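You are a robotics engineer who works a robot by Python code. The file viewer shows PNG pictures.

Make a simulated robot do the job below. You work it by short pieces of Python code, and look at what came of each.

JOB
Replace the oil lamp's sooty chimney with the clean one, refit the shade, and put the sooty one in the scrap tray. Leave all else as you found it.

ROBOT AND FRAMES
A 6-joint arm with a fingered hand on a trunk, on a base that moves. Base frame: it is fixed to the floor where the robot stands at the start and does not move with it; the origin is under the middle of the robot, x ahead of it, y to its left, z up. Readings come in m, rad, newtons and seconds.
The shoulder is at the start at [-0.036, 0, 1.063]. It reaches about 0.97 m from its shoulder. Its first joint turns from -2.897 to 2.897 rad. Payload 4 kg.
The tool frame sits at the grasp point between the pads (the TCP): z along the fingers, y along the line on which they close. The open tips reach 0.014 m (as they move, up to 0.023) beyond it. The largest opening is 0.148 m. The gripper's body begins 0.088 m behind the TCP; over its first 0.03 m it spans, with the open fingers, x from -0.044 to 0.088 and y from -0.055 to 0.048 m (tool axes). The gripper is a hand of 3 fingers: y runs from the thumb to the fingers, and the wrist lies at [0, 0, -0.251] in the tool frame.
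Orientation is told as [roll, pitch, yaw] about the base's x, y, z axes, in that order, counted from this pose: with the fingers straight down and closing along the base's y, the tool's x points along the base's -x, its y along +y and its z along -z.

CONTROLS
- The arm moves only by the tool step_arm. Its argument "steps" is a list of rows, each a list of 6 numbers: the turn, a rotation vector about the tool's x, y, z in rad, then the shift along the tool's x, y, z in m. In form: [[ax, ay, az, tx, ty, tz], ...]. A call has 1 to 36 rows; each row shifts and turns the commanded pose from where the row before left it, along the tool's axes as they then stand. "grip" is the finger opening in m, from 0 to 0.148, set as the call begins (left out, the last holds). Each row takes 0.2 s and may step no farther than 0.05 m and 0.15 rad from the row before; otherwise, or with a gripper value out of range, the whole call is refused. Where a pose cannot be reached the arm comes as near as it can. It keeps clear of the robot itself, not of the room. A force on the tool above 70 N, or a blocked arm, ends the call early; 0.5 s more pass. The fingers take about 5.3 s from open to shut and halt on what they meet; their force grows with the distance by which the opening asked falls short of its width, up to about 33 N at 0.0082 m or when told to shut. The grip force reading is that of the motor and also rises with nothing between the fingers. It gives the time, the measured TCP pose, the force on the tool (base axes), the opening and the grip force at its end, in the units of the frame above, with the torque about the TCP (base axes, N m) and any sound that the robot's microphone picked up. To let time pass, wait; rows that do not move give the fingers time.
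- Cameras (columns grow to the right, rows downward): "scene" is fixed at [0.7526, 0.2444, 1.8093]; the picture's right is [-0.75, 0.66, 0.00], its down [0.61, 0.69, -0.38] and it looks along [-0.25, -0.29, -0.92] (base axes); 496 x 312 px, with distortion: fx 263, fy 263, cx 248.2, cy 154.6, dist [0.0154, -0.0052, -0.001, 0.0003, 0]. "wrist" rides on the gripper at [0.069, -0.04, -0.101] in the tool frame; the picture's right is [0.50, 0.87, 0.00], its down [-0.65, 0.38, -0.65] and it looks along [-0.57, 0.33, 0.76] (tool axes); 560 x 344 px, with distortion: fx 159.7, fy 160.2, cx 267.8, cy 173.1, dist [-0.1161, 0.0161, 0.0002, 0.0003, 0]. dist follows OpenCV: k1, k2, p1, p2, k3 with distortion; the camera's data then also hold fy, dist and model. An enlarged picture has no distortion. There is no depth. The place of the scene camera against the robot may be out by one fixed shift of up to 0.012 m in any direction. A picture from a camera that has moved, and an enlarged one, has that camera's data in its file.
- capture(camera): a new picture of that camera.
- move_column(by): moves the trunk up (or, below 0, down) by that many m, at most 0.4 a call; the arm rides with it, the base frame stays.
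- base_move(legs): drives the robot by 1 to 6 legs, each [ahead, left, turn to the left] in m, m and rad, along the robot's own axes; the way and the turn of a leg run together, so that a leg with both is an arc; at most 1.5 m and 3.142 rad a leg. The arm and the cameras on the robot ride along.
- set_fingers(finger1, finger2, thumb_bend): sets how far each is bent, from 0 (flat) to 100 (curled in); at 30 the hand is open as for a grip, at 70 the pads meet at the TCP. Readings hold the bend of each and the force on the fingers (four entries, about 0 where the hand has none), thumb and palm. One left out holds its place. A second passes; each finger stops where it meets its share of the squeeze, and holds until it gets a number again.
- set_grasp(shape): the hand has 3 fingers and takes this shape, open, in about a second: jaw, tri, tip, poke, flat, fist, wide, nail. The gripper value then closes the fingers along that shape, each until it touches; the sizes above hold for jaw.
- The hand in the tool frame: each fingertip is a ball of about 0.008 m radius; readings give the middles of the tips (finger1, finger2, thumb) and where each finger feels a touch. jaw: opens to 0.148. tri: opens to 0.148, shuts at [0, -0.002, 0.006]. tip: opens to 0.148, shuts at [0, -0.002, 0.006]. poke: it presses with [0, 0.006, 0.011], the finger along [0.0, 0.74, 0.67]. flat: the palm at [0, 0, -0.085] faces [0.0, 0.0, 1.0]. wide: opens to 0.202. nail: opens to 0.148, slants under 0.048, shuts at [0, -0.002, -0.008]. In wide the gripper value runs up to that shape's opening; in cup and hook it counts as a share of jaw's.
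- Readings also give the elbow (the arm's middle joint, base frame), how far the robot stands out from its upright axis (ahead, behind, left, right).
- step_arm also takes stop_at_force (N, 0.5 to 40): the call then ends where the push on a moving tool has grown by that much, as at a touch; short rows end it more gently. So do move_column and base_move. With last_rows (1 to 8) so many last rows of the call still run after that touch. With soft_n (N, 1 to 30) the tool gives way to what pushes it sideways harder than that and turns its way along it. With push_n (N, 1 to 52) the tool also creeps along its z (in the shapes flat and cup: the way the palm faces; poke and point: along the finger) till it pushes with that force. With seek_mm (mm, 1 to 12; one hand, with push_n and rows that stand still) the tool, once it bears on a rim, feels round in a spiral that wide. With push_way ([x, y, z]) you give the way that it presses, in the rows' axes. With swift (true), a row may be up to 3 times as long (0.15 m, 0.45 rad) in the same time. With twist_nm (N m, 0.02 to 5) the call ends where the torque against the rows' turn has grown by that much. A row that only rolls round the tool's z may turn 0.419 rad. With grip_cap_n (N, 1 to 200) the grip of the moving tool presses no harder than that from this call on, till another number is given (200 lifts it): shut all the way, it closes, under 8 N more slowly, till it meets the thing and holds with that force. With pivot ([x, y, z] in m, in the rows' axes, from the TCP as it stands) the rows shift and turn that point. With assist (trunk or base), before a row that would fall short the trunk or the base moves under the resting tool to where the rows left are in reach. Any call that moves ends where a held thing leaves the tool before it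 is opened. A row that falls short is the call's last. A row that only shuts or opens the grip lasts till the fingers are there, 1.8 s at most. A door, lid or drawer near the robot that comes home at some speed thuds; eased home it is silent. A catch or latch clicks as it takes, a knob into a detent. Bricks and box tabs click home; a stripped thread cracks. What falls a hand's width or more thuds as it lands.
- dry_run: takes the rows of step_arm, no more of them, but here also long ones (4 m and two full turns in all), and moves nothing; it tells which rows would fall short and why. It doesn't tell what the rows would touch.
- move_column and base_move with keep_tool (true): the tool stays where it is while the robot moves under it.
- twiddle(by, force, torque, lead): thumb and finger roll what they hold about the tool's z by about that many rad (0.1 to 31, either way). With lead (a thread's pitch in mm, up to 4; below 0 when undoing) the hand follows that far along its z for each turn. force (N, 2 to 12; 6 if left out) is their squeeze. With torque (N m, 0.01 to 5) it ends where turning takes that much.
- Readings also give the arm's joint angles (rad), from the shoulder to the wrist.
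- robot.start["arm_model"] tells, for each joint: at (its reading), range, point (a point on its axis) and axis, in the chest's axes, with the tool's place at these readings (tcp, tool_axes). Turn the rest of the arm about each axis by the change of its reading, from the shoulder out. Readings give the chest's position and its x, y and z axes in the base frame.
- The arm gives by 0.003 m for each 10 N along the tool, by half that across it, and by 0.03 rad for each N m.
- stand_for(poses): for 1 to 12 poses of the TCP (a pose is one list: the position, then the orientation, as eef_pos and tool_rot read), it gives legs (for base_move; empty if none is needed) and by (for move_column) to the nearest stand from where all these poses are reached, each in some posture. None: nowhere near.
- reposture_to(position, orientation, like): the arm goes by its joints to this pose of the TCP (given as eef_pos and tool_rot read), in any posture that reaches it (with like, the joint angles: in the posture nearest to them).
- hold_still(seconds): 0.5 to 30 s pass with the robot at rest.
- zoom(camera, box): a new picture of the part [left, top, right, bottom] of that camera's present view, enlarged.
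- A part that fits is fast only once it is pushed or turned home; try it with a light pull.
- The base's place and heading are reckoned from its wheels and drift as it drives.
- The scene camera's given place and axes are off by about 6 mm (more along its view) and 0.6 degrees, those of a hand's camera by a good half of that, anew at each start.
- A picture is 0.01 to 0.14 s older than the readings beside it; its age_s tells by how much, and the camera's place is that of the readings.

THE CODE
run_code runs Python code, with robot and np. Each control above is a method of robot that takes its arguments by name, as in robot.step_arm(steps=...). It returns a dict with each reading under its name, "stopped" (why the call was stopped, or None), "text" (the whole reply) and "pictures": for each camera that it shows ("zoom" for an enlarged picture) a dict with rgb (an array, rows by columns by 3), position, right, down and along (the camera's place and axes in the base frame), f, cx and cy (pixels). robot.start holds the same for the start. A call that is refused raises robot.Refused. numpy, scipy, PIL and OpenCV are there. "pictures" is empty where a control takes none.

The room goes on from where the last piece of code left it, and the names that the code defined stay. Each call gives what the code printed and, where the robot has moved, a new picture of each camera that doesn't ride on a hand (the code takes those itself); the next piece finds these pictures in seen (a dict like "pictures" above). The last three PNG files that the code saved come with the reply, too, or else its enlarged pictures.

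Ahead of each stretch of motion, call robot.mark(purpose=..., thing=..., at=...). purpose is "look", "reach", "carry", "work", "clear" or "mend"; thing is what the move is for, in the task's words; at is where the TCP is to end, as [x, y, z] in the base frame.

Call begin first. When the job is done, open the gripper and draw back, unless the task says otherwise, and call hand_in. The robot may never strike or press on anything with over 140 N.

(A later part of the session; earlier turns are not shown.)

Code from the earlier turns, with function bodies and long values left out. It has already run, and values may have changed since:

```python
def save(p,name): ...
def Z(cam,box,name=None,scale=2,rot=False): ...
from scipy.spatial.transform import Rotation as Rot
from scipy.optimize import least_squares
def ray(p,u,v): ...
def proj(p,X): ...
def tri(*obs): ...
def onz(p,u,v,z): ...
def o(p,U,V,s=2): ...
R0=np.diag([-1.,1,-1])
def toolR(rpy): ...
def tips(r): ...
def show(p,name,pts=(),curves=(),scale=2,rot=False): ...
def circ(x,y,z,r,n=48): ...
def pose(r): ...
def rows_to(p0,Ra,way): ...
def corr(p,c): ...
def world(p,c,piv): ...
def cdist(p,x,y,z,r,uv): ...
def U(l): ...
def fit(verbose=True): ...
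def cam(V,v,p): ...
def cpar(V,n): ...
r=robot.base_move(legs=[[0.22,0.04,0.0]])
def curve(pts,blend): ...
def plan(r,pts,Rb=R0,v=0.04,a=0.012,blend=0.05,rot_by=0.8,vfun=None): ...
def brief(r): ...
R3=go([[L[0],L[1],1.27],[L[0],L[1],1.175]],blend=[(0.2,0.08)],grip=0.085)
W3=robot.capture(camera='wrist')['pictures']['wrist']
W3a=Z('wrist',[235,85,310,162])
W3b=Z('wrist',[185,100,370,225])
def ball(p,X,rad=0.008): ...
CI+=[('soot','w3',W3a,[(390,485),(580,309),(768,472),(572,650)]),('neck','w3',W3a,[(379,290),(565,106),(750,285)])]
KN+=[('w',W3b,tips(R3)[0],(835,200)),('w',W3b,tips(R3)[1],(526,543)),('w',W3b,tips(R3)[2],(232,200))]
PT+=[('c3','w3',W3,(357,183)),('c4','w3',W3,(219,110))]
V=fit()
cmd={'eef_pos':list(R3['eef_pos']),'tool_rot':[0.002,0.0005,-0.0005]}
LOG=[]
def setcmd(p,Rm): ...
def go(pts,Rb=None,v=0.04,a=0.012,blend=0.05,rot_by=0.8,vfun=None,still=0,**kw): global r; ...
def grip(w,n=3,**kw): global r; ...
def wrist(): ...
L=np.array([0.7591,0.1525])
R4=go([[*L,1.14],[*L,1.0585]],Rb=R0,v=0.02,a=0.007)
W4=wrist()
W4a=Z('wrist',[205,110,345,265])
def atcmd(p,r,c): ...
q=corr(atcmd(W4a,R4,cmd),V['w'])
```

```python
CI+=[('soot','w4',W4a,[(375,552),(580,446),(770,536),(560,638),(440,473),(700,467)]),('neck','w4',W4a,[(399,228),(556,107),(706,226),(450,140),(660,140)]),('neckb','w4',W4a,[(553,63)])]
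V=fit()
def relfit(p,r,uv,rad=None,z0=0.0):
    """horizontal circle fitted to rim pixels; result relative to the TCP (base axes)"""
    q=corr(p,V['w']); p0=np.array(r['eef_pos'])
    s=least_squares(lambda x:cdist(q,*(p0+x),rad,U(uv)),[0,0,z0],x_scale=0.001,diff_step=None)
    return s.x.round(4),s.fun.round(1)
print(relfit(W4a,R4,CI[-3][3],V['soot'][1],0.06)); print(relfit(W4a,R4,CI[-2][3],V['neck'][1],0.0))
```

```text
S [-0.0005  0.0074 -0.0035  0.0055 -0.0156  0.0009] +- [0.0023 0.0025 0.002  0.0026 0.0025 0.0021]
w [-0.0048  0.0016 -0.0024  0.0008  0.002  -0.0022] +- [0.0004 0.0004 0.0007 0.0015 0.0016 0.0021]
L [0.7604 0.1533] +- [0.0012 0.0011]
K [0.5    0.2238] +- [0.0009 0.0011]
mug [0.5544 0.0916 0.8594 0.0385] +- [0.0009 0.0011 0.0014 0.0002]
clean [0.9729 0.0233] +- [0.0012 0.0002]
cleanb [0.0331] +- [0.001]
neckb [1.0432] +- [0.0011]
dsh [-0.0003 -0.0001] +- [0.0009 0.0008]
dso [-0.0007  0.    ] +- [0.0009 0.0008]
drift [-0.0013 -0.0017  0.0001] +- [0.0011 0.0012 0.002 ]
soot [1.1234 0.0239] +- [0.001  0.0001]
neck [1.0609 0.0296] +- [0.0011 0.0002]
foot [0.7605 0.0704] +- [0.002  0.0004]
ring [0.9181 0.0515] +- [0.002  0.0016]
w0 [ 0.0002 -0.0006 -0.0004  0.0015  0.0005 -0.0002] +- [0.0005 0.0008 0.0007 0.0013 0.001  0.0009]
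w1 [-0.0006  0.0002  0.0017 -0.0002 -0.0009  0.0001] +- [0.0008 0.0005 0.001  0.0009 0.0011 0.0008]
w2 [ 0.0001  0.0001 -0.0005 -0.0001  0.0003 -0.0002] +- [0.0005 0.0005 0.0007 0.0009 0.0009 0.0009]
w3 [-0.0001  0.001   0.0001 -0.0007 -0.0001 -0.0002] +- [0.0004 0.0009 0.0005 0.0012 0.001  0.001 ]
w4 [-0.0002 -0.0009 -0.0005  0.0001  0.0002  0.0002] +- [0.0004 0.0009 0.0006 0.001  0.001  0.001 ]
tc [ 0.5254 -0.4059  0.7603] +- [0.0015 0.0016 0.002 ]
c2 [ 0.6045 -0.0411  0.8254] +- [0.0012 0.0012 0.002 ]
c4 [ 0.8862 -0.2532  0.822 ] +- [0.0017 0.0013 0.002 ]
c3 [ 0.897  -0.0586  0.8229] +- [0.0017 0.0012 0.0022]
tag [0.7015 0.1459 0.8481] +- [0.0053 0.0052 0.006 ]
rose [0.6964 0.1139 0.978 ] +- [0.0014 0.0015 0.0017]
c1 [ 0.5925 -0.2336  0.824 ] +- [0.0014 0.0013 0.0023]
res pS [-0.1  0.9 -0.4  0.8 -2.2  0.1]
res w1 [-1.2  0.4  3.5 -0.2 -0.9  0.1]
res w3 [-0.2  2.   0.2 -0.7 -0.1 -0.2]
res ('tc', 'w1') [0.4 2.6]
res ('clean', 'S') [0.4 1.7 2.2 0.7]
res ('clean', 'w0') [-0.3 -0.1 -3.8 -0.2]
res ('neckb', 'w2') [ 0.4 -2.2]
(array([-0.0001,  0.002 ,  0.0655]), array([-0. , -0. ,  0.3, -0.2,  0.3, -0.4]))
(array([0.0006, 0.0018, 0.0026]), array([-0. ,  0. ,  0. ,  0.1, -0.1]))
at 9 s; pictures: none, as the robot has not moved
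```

```python
G=np.array(cmd['eef_pos'])+[0.0004,0.0018,0]
R5=go([G],grip=0.0,grip_cap_n=14,still=7)
W5a=Z('wrist',[205,110,345,265],'a.png')
```

```text
{'t': 11.4, 'stopped': None, 'eef_pos': [0.7598, 0.1541, 1.0587], 'tool_rot': [0.003, 0.0, -0.001], 'force': [-0.2, -0.4, 0.1], 'moment': [-0.03, 0.05, -0.01], 'width': 0.0549, 'grip_force': 14.2, 'bend': [56.0, 57.0, 54.0], 'finger forces': [11.4, 11.4, 0.0, 0.0, 12.9, 0.1], 'fingertips': [[0.029, 0.0172, 0.0055], [-0.0289, 0.0171, 0.0064], [0.0005, -0.036, 0.0065]]}
['mean force: [0.14, -0.34, 0.11]', 'touch: [[0.0252, 0.0143, 0.0063], [-0.0246, 0.0141, 0.0053], [0.0002, -0.0315, 0.0062]]', 'joint angles: [-0.216, 0.529, 0.0, 1.52, -0.016, 1.025, -1.347]', "joints allow a turn about the tool's z of: [4.363, -1.571]", 'chest position: [0.1845, 0.0377, 1.1696]']
rows 8 read-cmd [ 0.0003 -0.0002  0.0002]
at 11 s; pictures: scene, a.png
```

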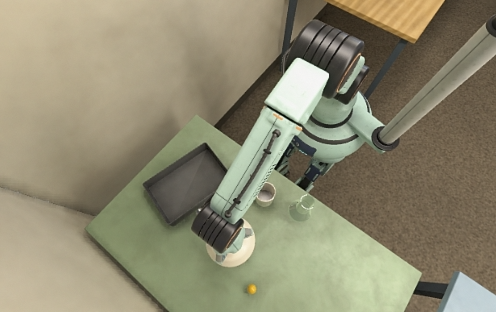

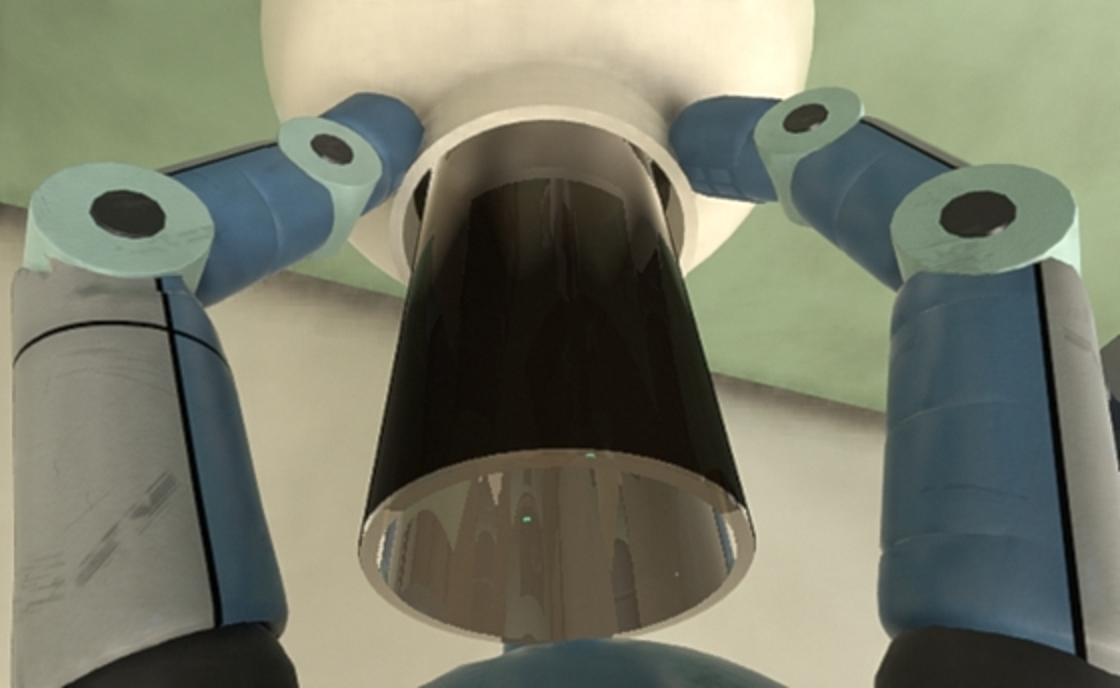

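```python
GS=np.array(cmd['eef_pos']); print(GS)
PARK=np.array([0.625,0.395])
robot.mark(purpose='carry',thing='shade',at=[0.625,0.395,0.91])
R6=go([GS+[0,0,0.04]],v=0.012,a=0.004,still=2)
W6=wrist(); show(W6,'a.png')
W6a=Z('wrist',[205,110,345,265],'b.png')
```

```text
[0.7595 0.1543 1.0585]
{'t': 13.3, 'stopped': None, 'eef_pos': [0.7603, 0.1533, 1.0978], 'tool_rot': [0.003, 0.0, -0.001], 'force': [-0.1, -0.3, -2.9], 'moment': [0.04, -0.04, -0.03], 'width': 0.0542, 'grip_force': 13.4, 'bend': [58.0, 56.0, 55.0], 'finger forces': [9.6, 14.1, 0.1, 0.0, 14.2, 0.1], 'fingertips': [[0.0269, 0.0165, 0.0049], [-0.0287, 0.0177, 0.0052], [-0.0005, -0.037, 0.005]]}
['mean force: [-0.39, 0.16, -3.41]', 'touch: [[0.0226, 0.0132, 0.0045], [-0.025, 0.0145, 0.0064], [-0.0016, -0.0315, 0.0065]]', 'joint angles: [-0.216, 0.487, 0.0, 1.468, -0.014, 1.117, -1.349]', "joints allow a turn about the tool's z of: [4.363, -1.571]", 'chest position: [0.1847, 0.0378, 1.1696]']
rows 9 read-cmd [ 0.0008 -0.001  -0.0007]
at 13 s; pictures: scene, a.png, b.png
```

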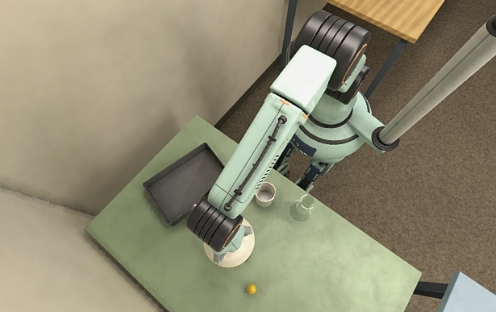

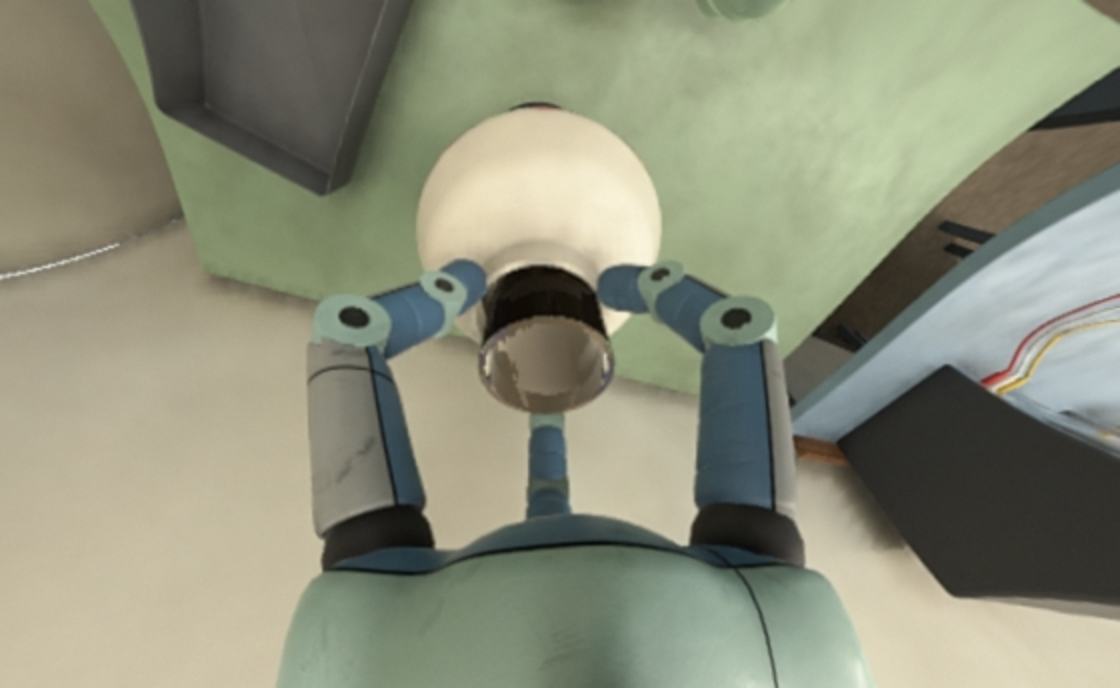

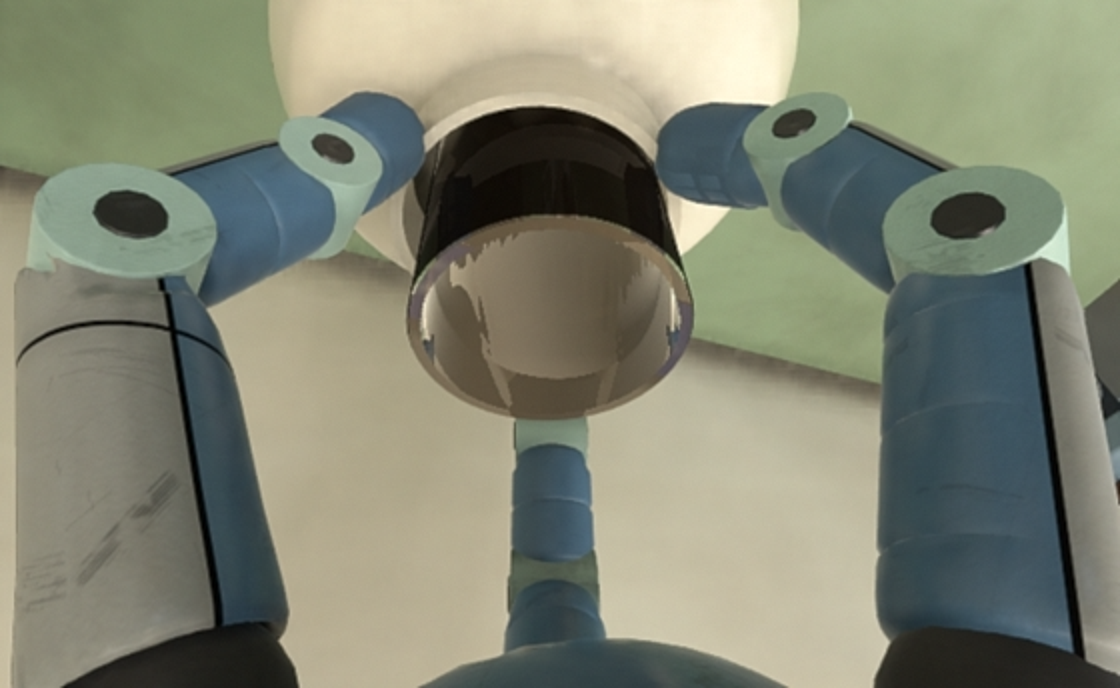

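```python
c=robot.capture(camera='wrist')
print(c['text'])
W7=c['pictures']['wrist']
d=np.abs(W7['rgb'].astype(float)-W6['rgb'])[50:180,200:340].mean(); print('diff',d)
if c.get('width',0.054)>0.051 and d<8:
    robot.mark(purpose='mend',thing='shade',at=[0.758,0.155,1.066])
    R7=go([GS+[-0.0015,0.0006,0.025],GS+[-0.0015,0.0006,0.004]],v=0.005,a=0.005,blend=0.005,stop_at_force=5)
W7a=Z('wrist',[205,110,345,265],'b.png'); show(W7,'a.png')
```

```text
taken
diff 8.187014652014652
at 13 s; pictures: b.png, a.png
```

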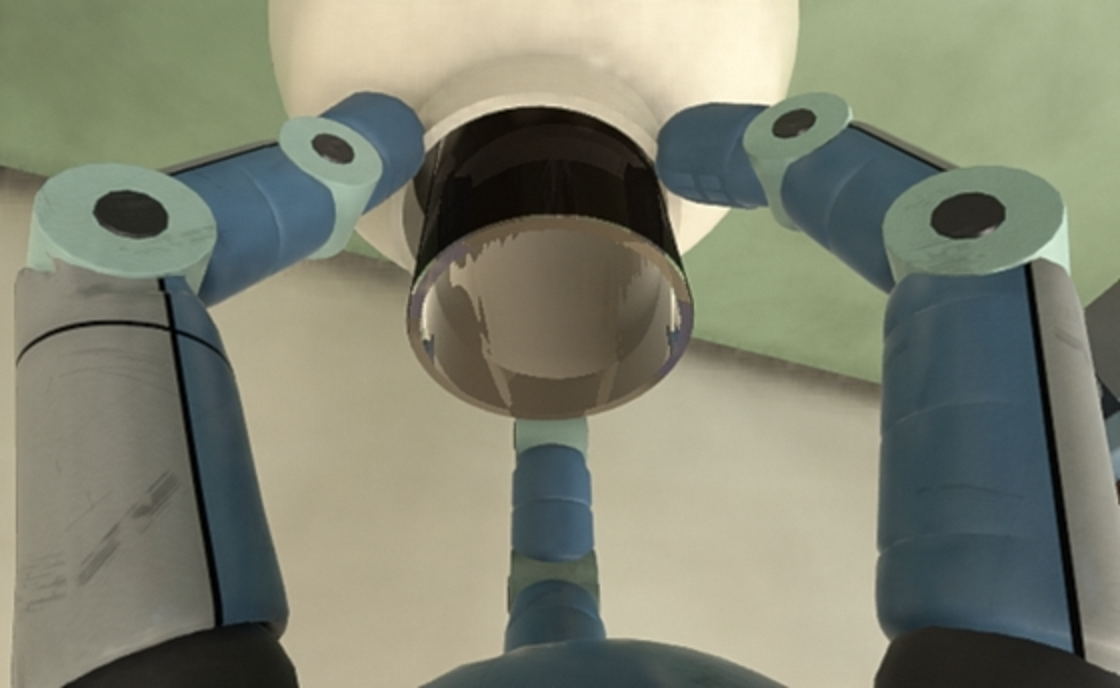

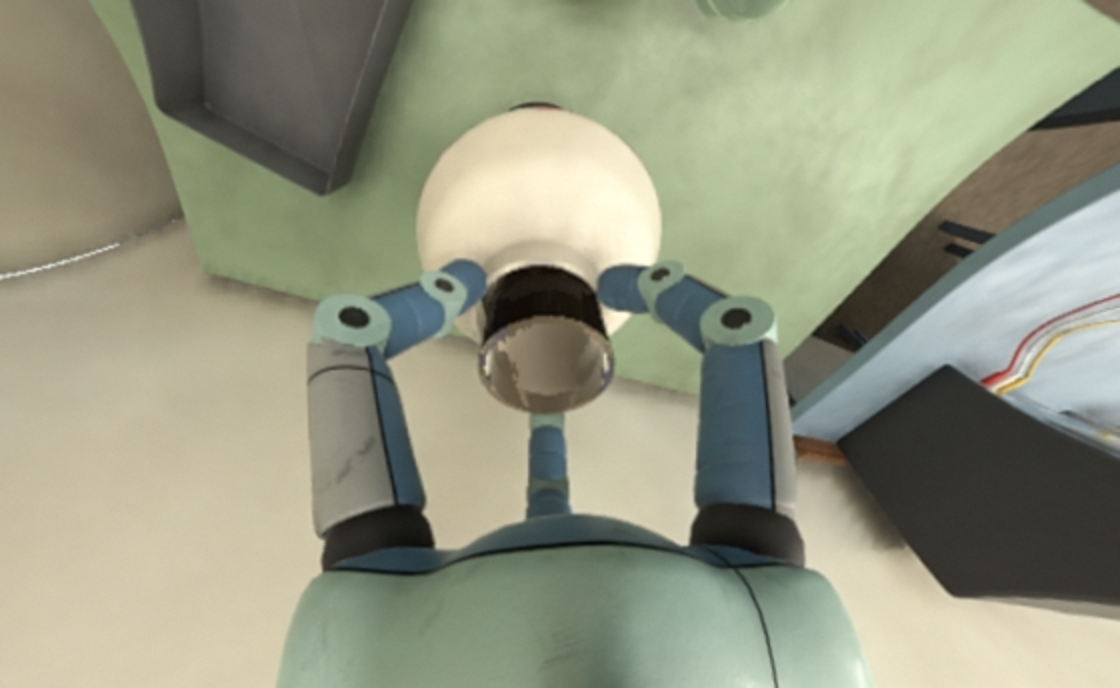

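```python
W7b=Z('wrist',[228,110,316,175]); q=corr(W7b,V['w'])
p0=np.array(R6['eef_pos'])
show(q,'a.png')
print('soot now',relfit(W7a,R6,[(405,318),(553,213),(695,318),(548,420)],0.0239,0.02))
print('soot before',relfit(W5a,R5,[(358,552),(565,448),(756,540),(555,640)],0.0239,0.06))
print('neck before',relfit(W5a,R5,[(389,228),(548,105),(697,226)],0.0296,0.0))
S7=Z('scene',[195,205,275,280],'b.png')
W7c=Z('wrist',[200,40,340,180],'c.png')
```

```text
soot now (array([ 0.0007, -0.001 ,  0.0256]), array([-0.1,  0.1, -0.1,  0.1]))
soot before (array([ 0.001 , -0.0009,  0.0639]), array([ 0.2, -0.3,  0.2, -0.4]))
neck before (array([ 0.0015, -0.0011,  0.0007]), array([-0.,  0.,  0.]))
at 13 s; pictures: a.png, b.png, c.png
```

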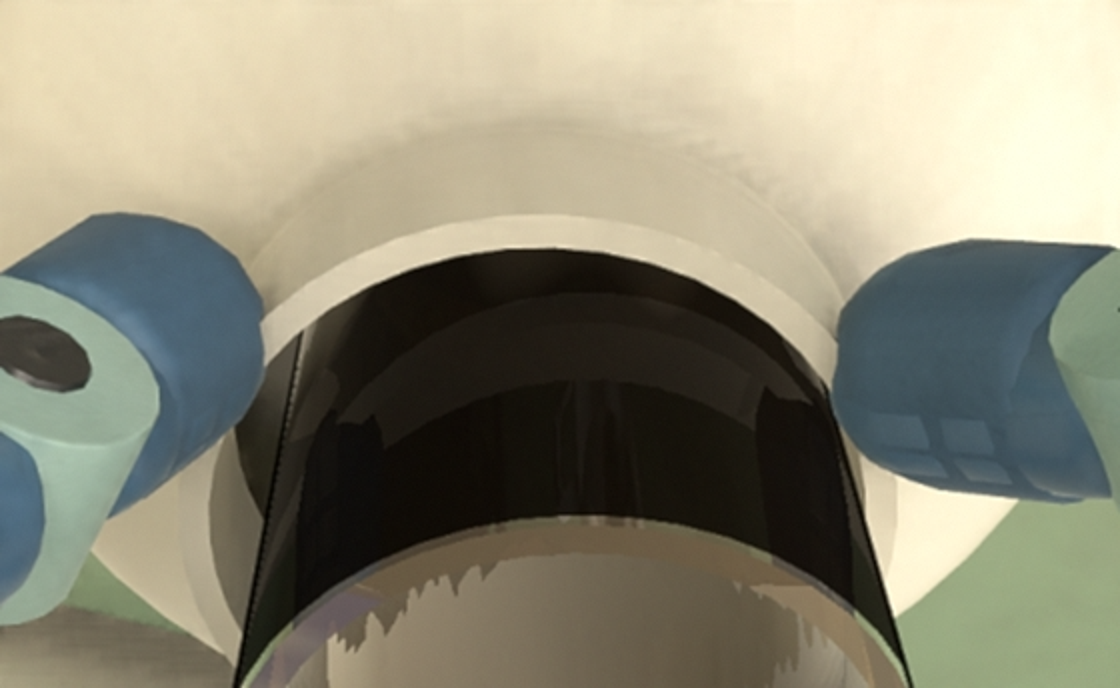

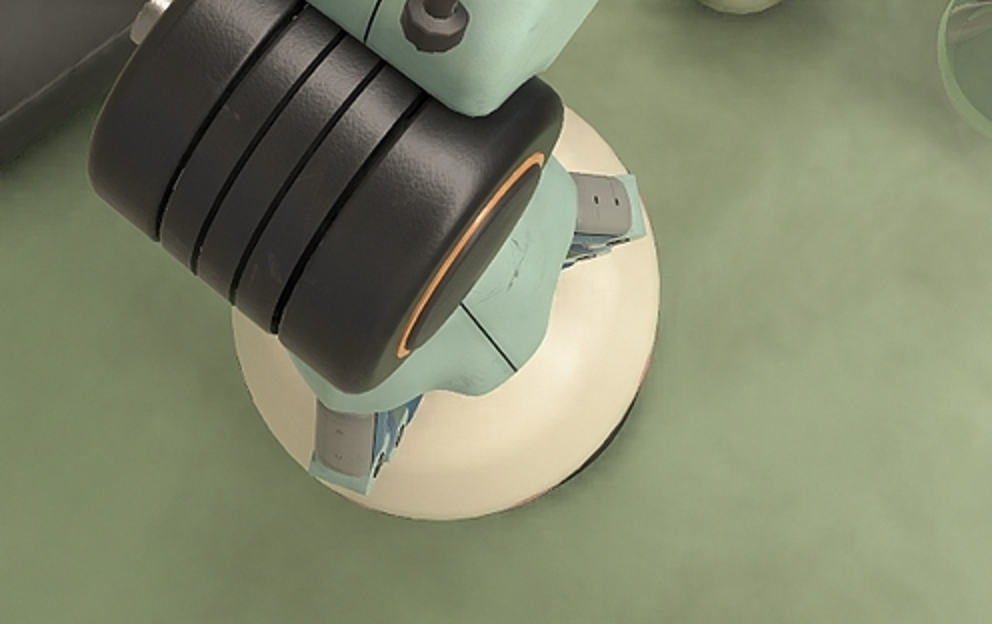

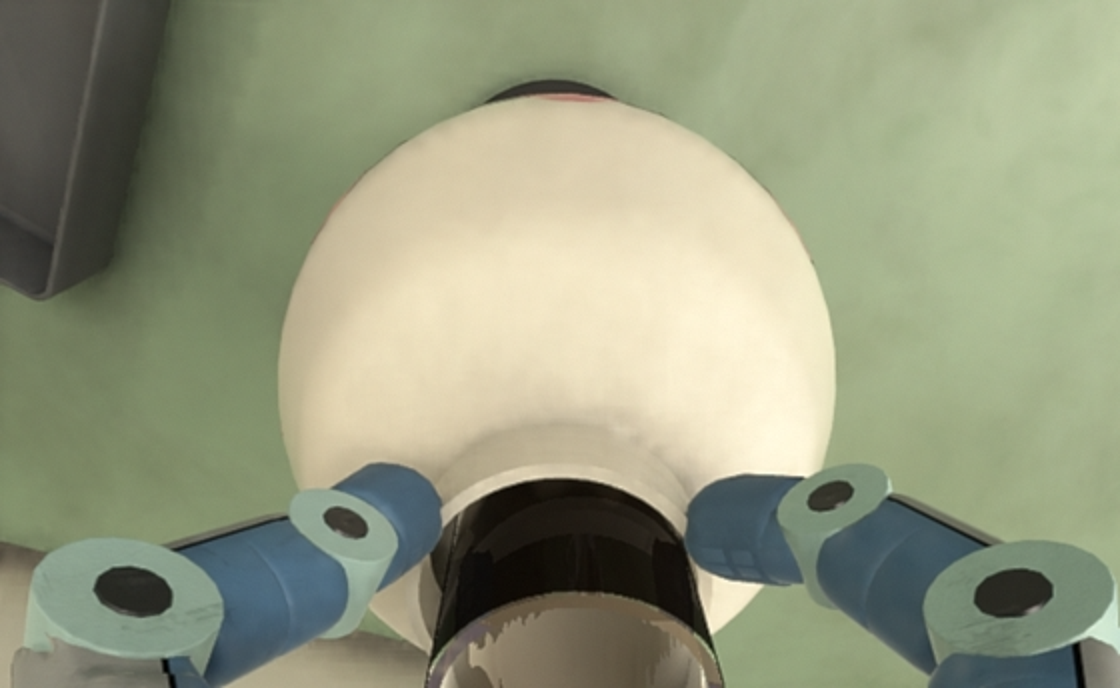

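```python
print('neck now',relfit(W7b,R6,[(179,490),(540,214),(898,500),(330,270),(750,262),(205,625)],0.0296,0.0))
```

```text
neck now (array([ 0.0034, -0.0015, -0.0059]), array([-0.3, -0.7, -1. , -0.6,  1.8,  0.8]))
at 13 s; pictures: none, as the robot has not moved
```

```python
robot.mark(purpose='mend',thing='shade',at=[0.758,0.155,1.066])
R8=go([GS+[-0.0015,0.0006,0.007]],v=0.02,a=0.012,still=2)
W8a=Z('wrist',[205,110,345,265],'a.png');W8b=Z('wrist',[228,110,316,175],'b.png')
```

```text
{'t': 14.6, 'stopped': None, 'eef_pos': [0.7574, 0.1556, 1.0658], 'tool_rot': [0.003, 0.0, -0.001], 'force': [0.1, 0.4, 0.1], 'moment': [0.0, 0.0, 0.03], 'width': 0.0542, 'grip_force': 14.2, 'bend': [58.0, 56.0, 54.0], 'finger forces': [9.3, 14.6, 0.0, 0.0, 14.7, 0.0], 'fingertips': [[0.0259, 0.0157, 0.0048], [-0.0301, 0.0172, 0.0056], [-0.0005, -0.037, 0.005]]}
['mean force: [-0.04, 0.7, -0.49]', 'touch: [[0.0221, 0.0139, 0.005], [-0.0258, 0.0143, 0.006], [-0.0009, -0.0326, 0.0049]]', 'joint angles: [-0.22, 0.515, 0.0, 1.517, -0.016, 1.04, -1.344]', "joints allow a turn about the tool's z of: [4.363, -1.571]", 'chest position: [0.1845, 0.0378, 1.1697]']
rows 6 read-cmd [-0.0006  0.0007  0.0003]
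at 15 s; pictures: scene, a.png, b.png
```

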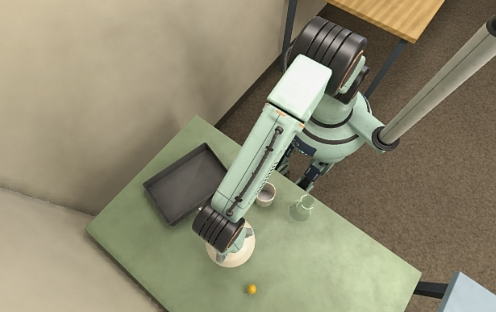

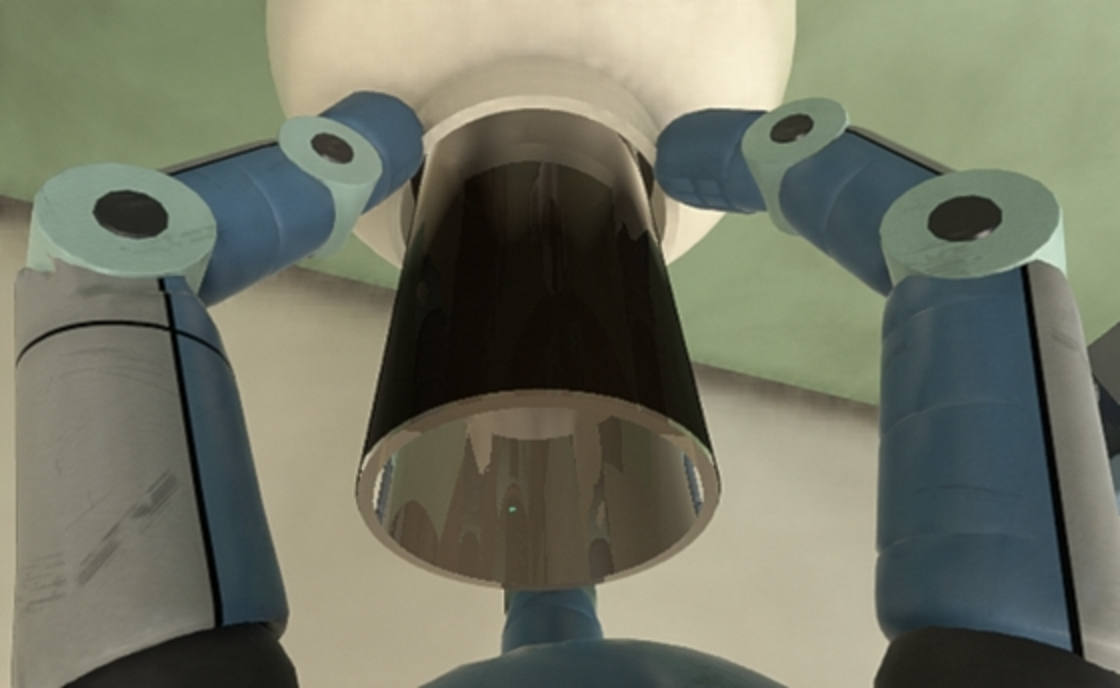

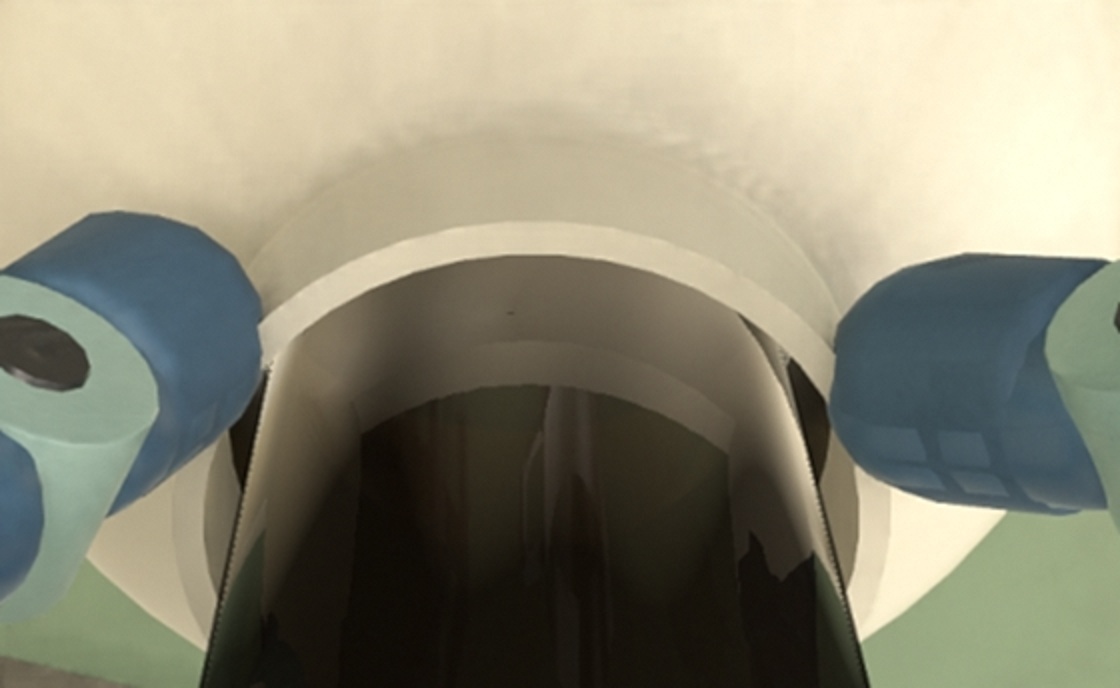

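```python
print('neck now',relfit(W8b,R8,[(171,495),(535,221),(891,500),(330,275),(750,272),(195,625)],0.0296,0.0))
print('soot now',relfit(W8a,R8,[(355,490),(543,389),(722,485),(538,590)],0.0239,0.06))
robot.mark(purpose='mend',thing='shade',at=[0.759,0.154,1.0555])
R9=go([np.array(cmd['eef_pos'])+[0,0,-0.009]],v=0.0015,a=0.003,stop_at_force=9)
W9a=Z('wrist',[205,110,345,265],'a.png');W9b=Z('wrist',[228,110,316,175],'b.png')
```

```text
neck now (array([ 0.0036, -0.0019, -0.0054]), array([ 0.2, -0.4, -1.5, -1.6,  2.5,  0.8]))
soot now (array([ 0.0024, -0.0025,  0.0569]), array([-0.3,  0.5, -0.3,  0.7]))
{'t': 16.1, 'stopped': "stopped in row 5: the force on the tool changed by as much as was asked; the commanded pose now lies on the row's line, as far along as the tool got", 'eef_pos': [0.7577, 0.1553, 1.0658], 'tool_rot': [0.0, -0.003, -0.004], 'force': [-1.4, 0.6, -0.1], 'moment': [-0.03, 0.0, 0.01], 'width': 0.0542, 'grip_force': 14.2, 'bend': [58.0, 56.0, 54.0], 'finger forces': [9.4, 13.8, 0.0, 0.0, 15.4, 0.0], 'fingertips': [[0.0275, 0.0153, 0.0049], [-0.0301, 0.0172, 0.0056], [-0.0005, -0.037, 0.005]]}
['touch: [[0.0224, 0.0133, 0.0058], [-0.0257, 0.014, 0.0053], [-0.0012, -0.0322, 0.007]]', 'joint angles: [-0.22, 0.515, 0.0, 1.518, -0.019, 1.037, -1.342]', "joints allow a turn about the tool's z of: [4.363, -1.571]", 'chest position: [0.1844, 0.0378, 1.1696]', "stopped in row 5: the force on the tool changed by as much as was asked; the commanded pose now lies on the row's line, as far along as the tool got"]
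rows 7 read-cmd [0. 0. 0.]
at 16 s; pictures: scene, a.png, b.png
```

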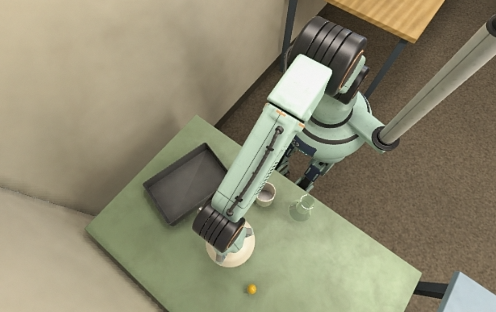

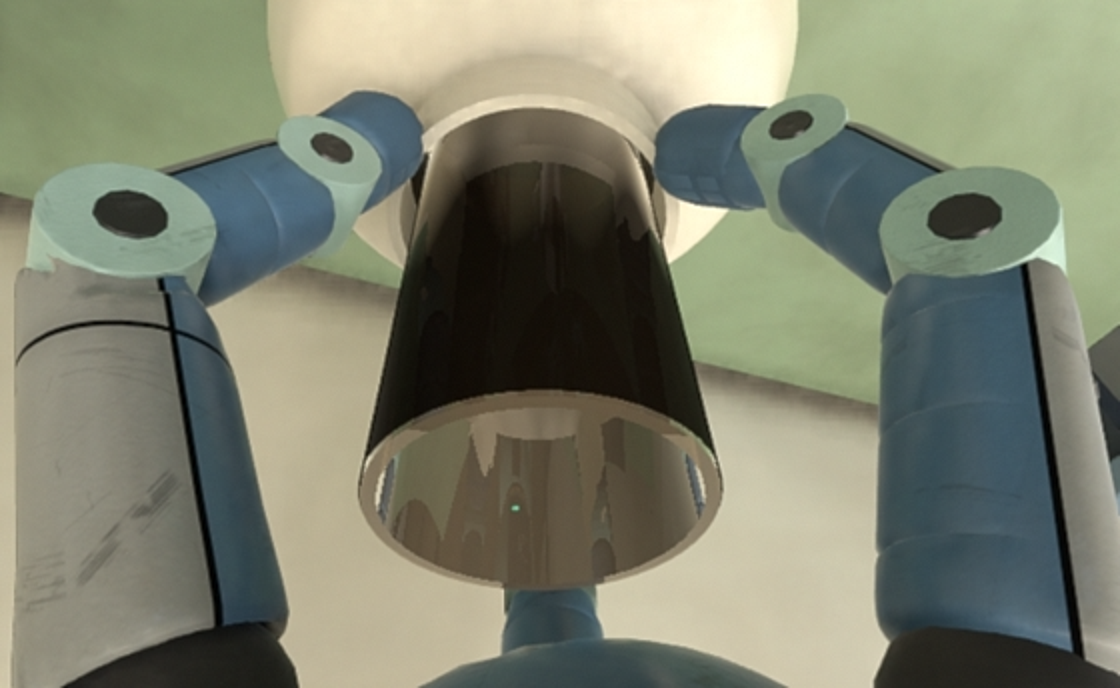

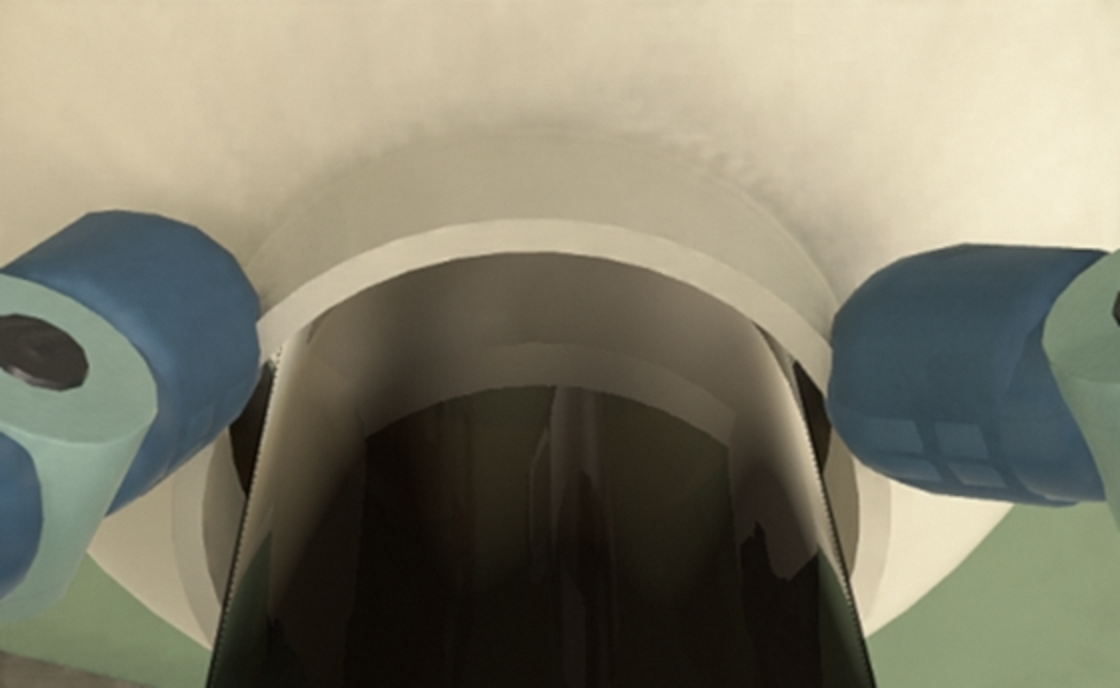

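```python
setcmd([0.758,0.1549,1.0657],R0)
grip(0.072,n=3)
go([[0.7591,0.1527,1.0555]],v=0.005,a=0.005)
R10=grip(0.0,n=6,grip_cap_n=22)
W10a=Z('wrist',[205,110,345,265],'a.png');W10b=Z('wrist',[228,110,316,175],'b.png')
```

```text
{'t': 17.4, 'stopped': None, 'eef_pos': [0.7586, 0.1555, 1.0664], 'tool_rot': [0.0, -0.003, -0.002], 'force': [-0.2, -0.1, -0.4], 'moment': [-0.01, 0.02, -0.03], 'width': 0.0719, 'grip_force': 0.1, 'bend': [51.0, 51.0, 51.0], 'finger forces': [0.0, 0.0, 0.1, 0.0, 0.0, 0.0], 'fingertips': [[0.0377, 0.022, 0.0061], [-0.038, 0.0222, 0.0063], [0.0005, -0.0438, 0.0062]]}
['mean force: [-0.44, 0.07, 0.65]', 'joint angles: [-0.22, 0.515, 0.0, 1.52, -0.017, 1.033, -1.342]', "joints allow a turn about the tool's z of: [4.363, -1.571]", 'chest position: [0.1845, 0.0377, 1.1696]']
read-cmd [0.0006 0.0006 0.0007]
{'t': 18.5, 'stopped': None, 'eef_pos': [0.7596, 0.1526, 1.0562], 'tool_rot': [0.0, -0.003, -0.002], 'force': [0.2, 0.1, -0.6], 'moment': [0.0, -0.02, 0.01], 'width': 0.0719, 'grip_force': 0.1, 'bend': [51.0, 51.0, 51.0], 'finger forces': [0.1, 0.0, 0.0, 0.1, 0.0, 0.1], 'fingertips': [[0.0377, 0.022, 0.0061], [-0.038, 0.0222, 0.0063], [0.0005, -0.0438, 0.0062]]}
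['joint angles: [-0.213, 0.529, 0.0, 1.531, -0.017, 1.011, -1.349]', "joints allow a turn about the tool's z of: [4.363, -1.571]", 'chest position: [0.1845, 0.0378, 1.1696]']
rows 4 read-cmd [ 0.0005 -0.0001  0.0007]
{'t': 20.9, 'stopped': None, 'eef_pos': [0.7596, 0.1524, 1.0564], 'tool_rot': [-0.001, 0.0, -0.001], 'force': [-0.1, 0.0, 0.1], 'moment': [0.12, -0.1, -0.02], 'width': 0.0527, 'grip_force': 21.8, 'bend': [56.0, 55.0, 56.0], 'finger forces': [19.2, 21.5, 0.0, 0.0, 20.2, 0.0], 'fingertips': [[0.0292, 0.017, 0.0048], [-0.0308, 0.0178, 0.0044], [-0.0009, -0.0323, 0.0062]]}
['mean force: [-0.13, -0.18, 0.17]', 'touch: [[0.0244, 0.0155, 0.0066], [-0.0278, 0.015, 0.0078], [-0.0007, -0.028, 0.0061]]', 'joint angles: [-0.213, 0.531, 0.0, 1.527, -0.019, 1.016, -1.347]', "joints allow a turn about the tool's z of: [4.363, -1.571]", 'chest position: [0.1845, 0.0377, 1.1696]']
read-cmd [ 0.0005 -0.0003  0.0009]
at 21 s; pictures: scene, a.png, b.png
```

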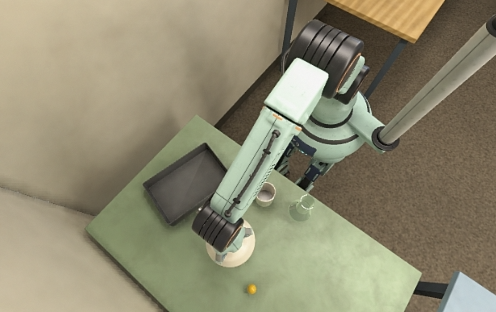

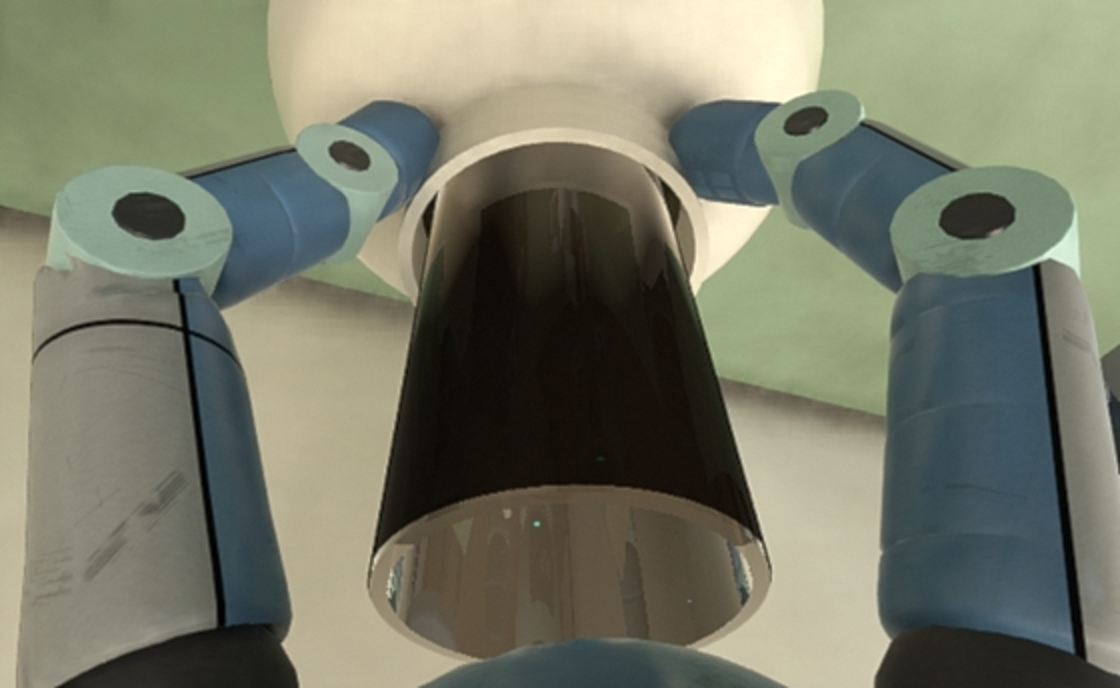

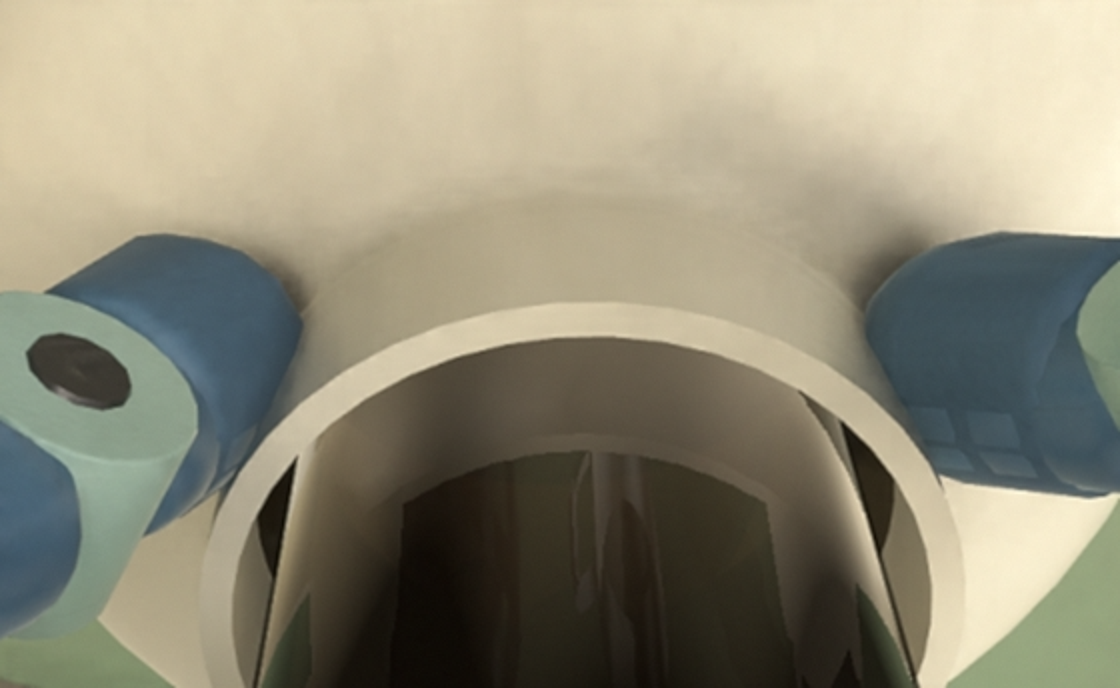

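```python
print('neck',relfit(W10b,R10,[(198,600),(585,302),(965,590),(340,372),(820,365),(203,680)],0.0296,0.0))
GS=np.array(cmd['eef_pos']); print(GS)
robot.mark(purpose='carry',thing='shade',at=[0.625,0.395,0.91])
R11=go([GS+[0,0,0.025]],v=0.005,a=0.001,stop_at_force=8)
W11a=Z('wrist',[205,110,345,265],'a.png');W11b=Z('wrist',[228,110,316,175],'b.png')
```

```text
neck (array([0.0019, 0.0008, 0.0048]), array([-1.6,  0.6,  0.1,  0.2, -0.5,  1.4]))
[0.7591 0.1527 1.0555]
{'t': 23.1, 'stopped': None, 'eef_pos': [0.7594, 0.1545, 1.0806], 'tool_rot': [-0.004, 0.003, -0.002], 'force': [0.5, 0.7, -3.2], 'moment': [-0.02, -0.03, -0.01], 'width': 0.0526, 'grip_force': 22.2, 'bend': [56.0, 55.0, 56.0], 'finger forces': [18.3, 20.5, 0.0, 0.0, 20.2, 0.0], 'fingertips': [[0.0292, 0.017, 0.0048], [-0.0301, 0.0179, 0.0058], [-0.0009, -0.0323, 0.0062]]}
['touch: [[0.0249, 0.0149, 0.006], [-0.0273, 0.0147, 0.0059], [-0.0008, -0.0281, 0.0057]]', 'joint angles: [-0.218, 0.504, 0.0, 1.494, -0.021, 1.079, -1.342]', "joints allow a turn about the tool's z of: [4.363, -1.571]", 'chest position: [0.1847, 0.0377, 1.1697]']
rows 10 read-cmd [0.0003 0.0018 0.0001]
at 23 s; pictures: scene, a.png, b.png
```

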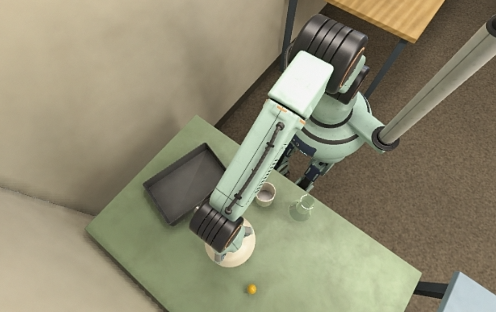

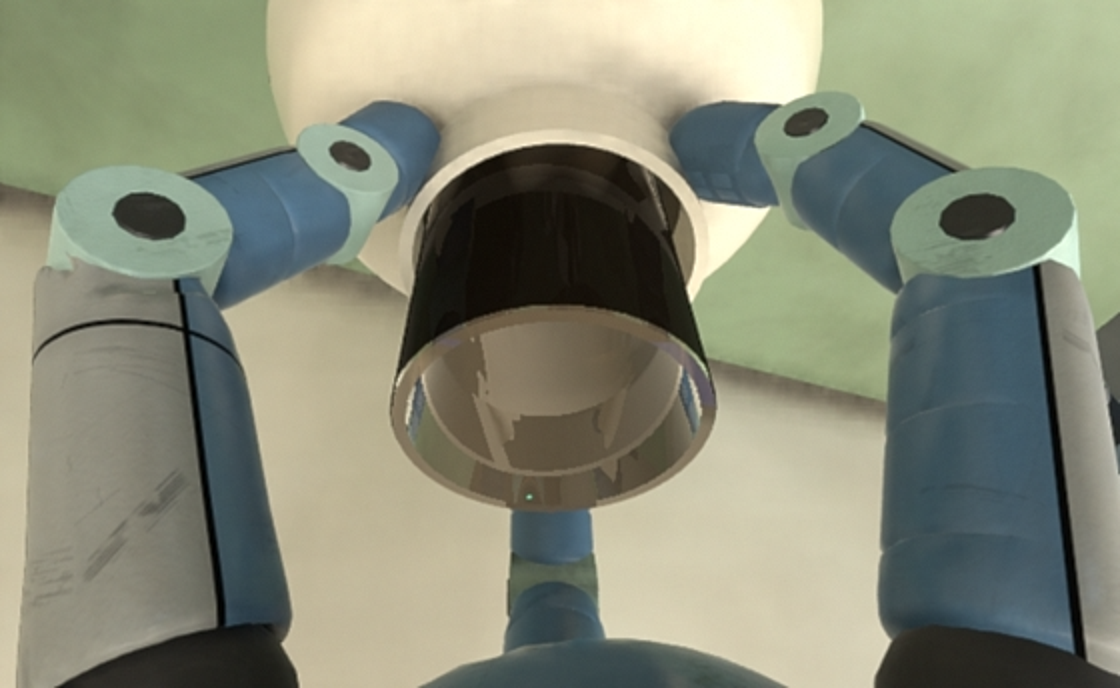

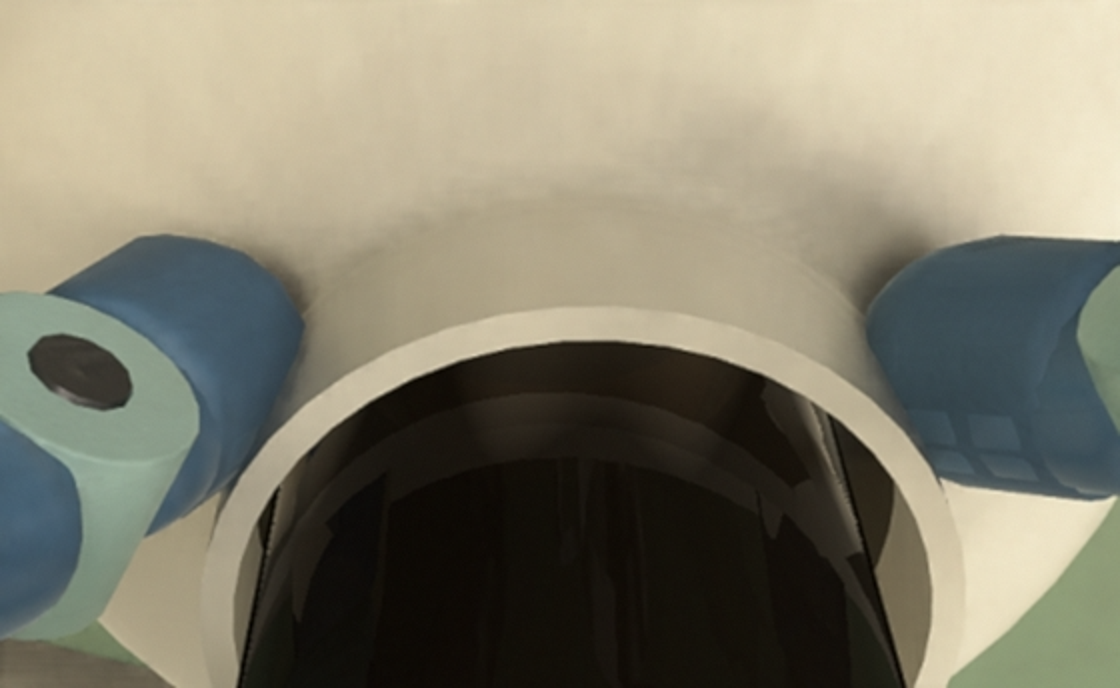

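```python
R12=go([[0.7591,0.1522,1.10],[0.7591,0.1522,1.16]],v=0.015,a=0.005,blend=0.01)
W12a=Z('wrist',[205,110,345,265],'a.png')
```

```text
{'t': 25.2, 'stopped': None, 'eef_pos': [0.7601, 0.1524, 1.1591], 'tool_rot': [-0.004, 0.002, -0.002], 'force': [0.7, -0.8, -3.0], 'moment': [0.01, 0.02, 0.04], 'width': 0.0525, 'grip_force': 22.2, 'bend': [57.0, 55.0, 56.0], 'finger forces': [18.3, 20.5, 0.0, 0.0, 21.1, 0.0], 'fingertips': [[0.0285, 0.0171, 0.0046], [-0.0316, 0.0172, 0.0059], [-0.0009, -0.0323, 0.0062]]}
['touch: [[0.0242, 0.0155, 0.0063], [-0.0266, 0.0147, 0.0056], [-0.0012, -0.0295, 0.0057]]', 'joint angles: [-0.22, 0.44, 0.0, 1.365, -0.019, 1.272, -1.346]', "joints allow a turn about the tool's z of: [4.363, -1.571]", 'chest position: [0.1847, 0.0378, 1.1697]']
rows 9 read-cmd [ 0.001   0.0002 -0.0009]
at 25 s; pictures: scene, a.png
```

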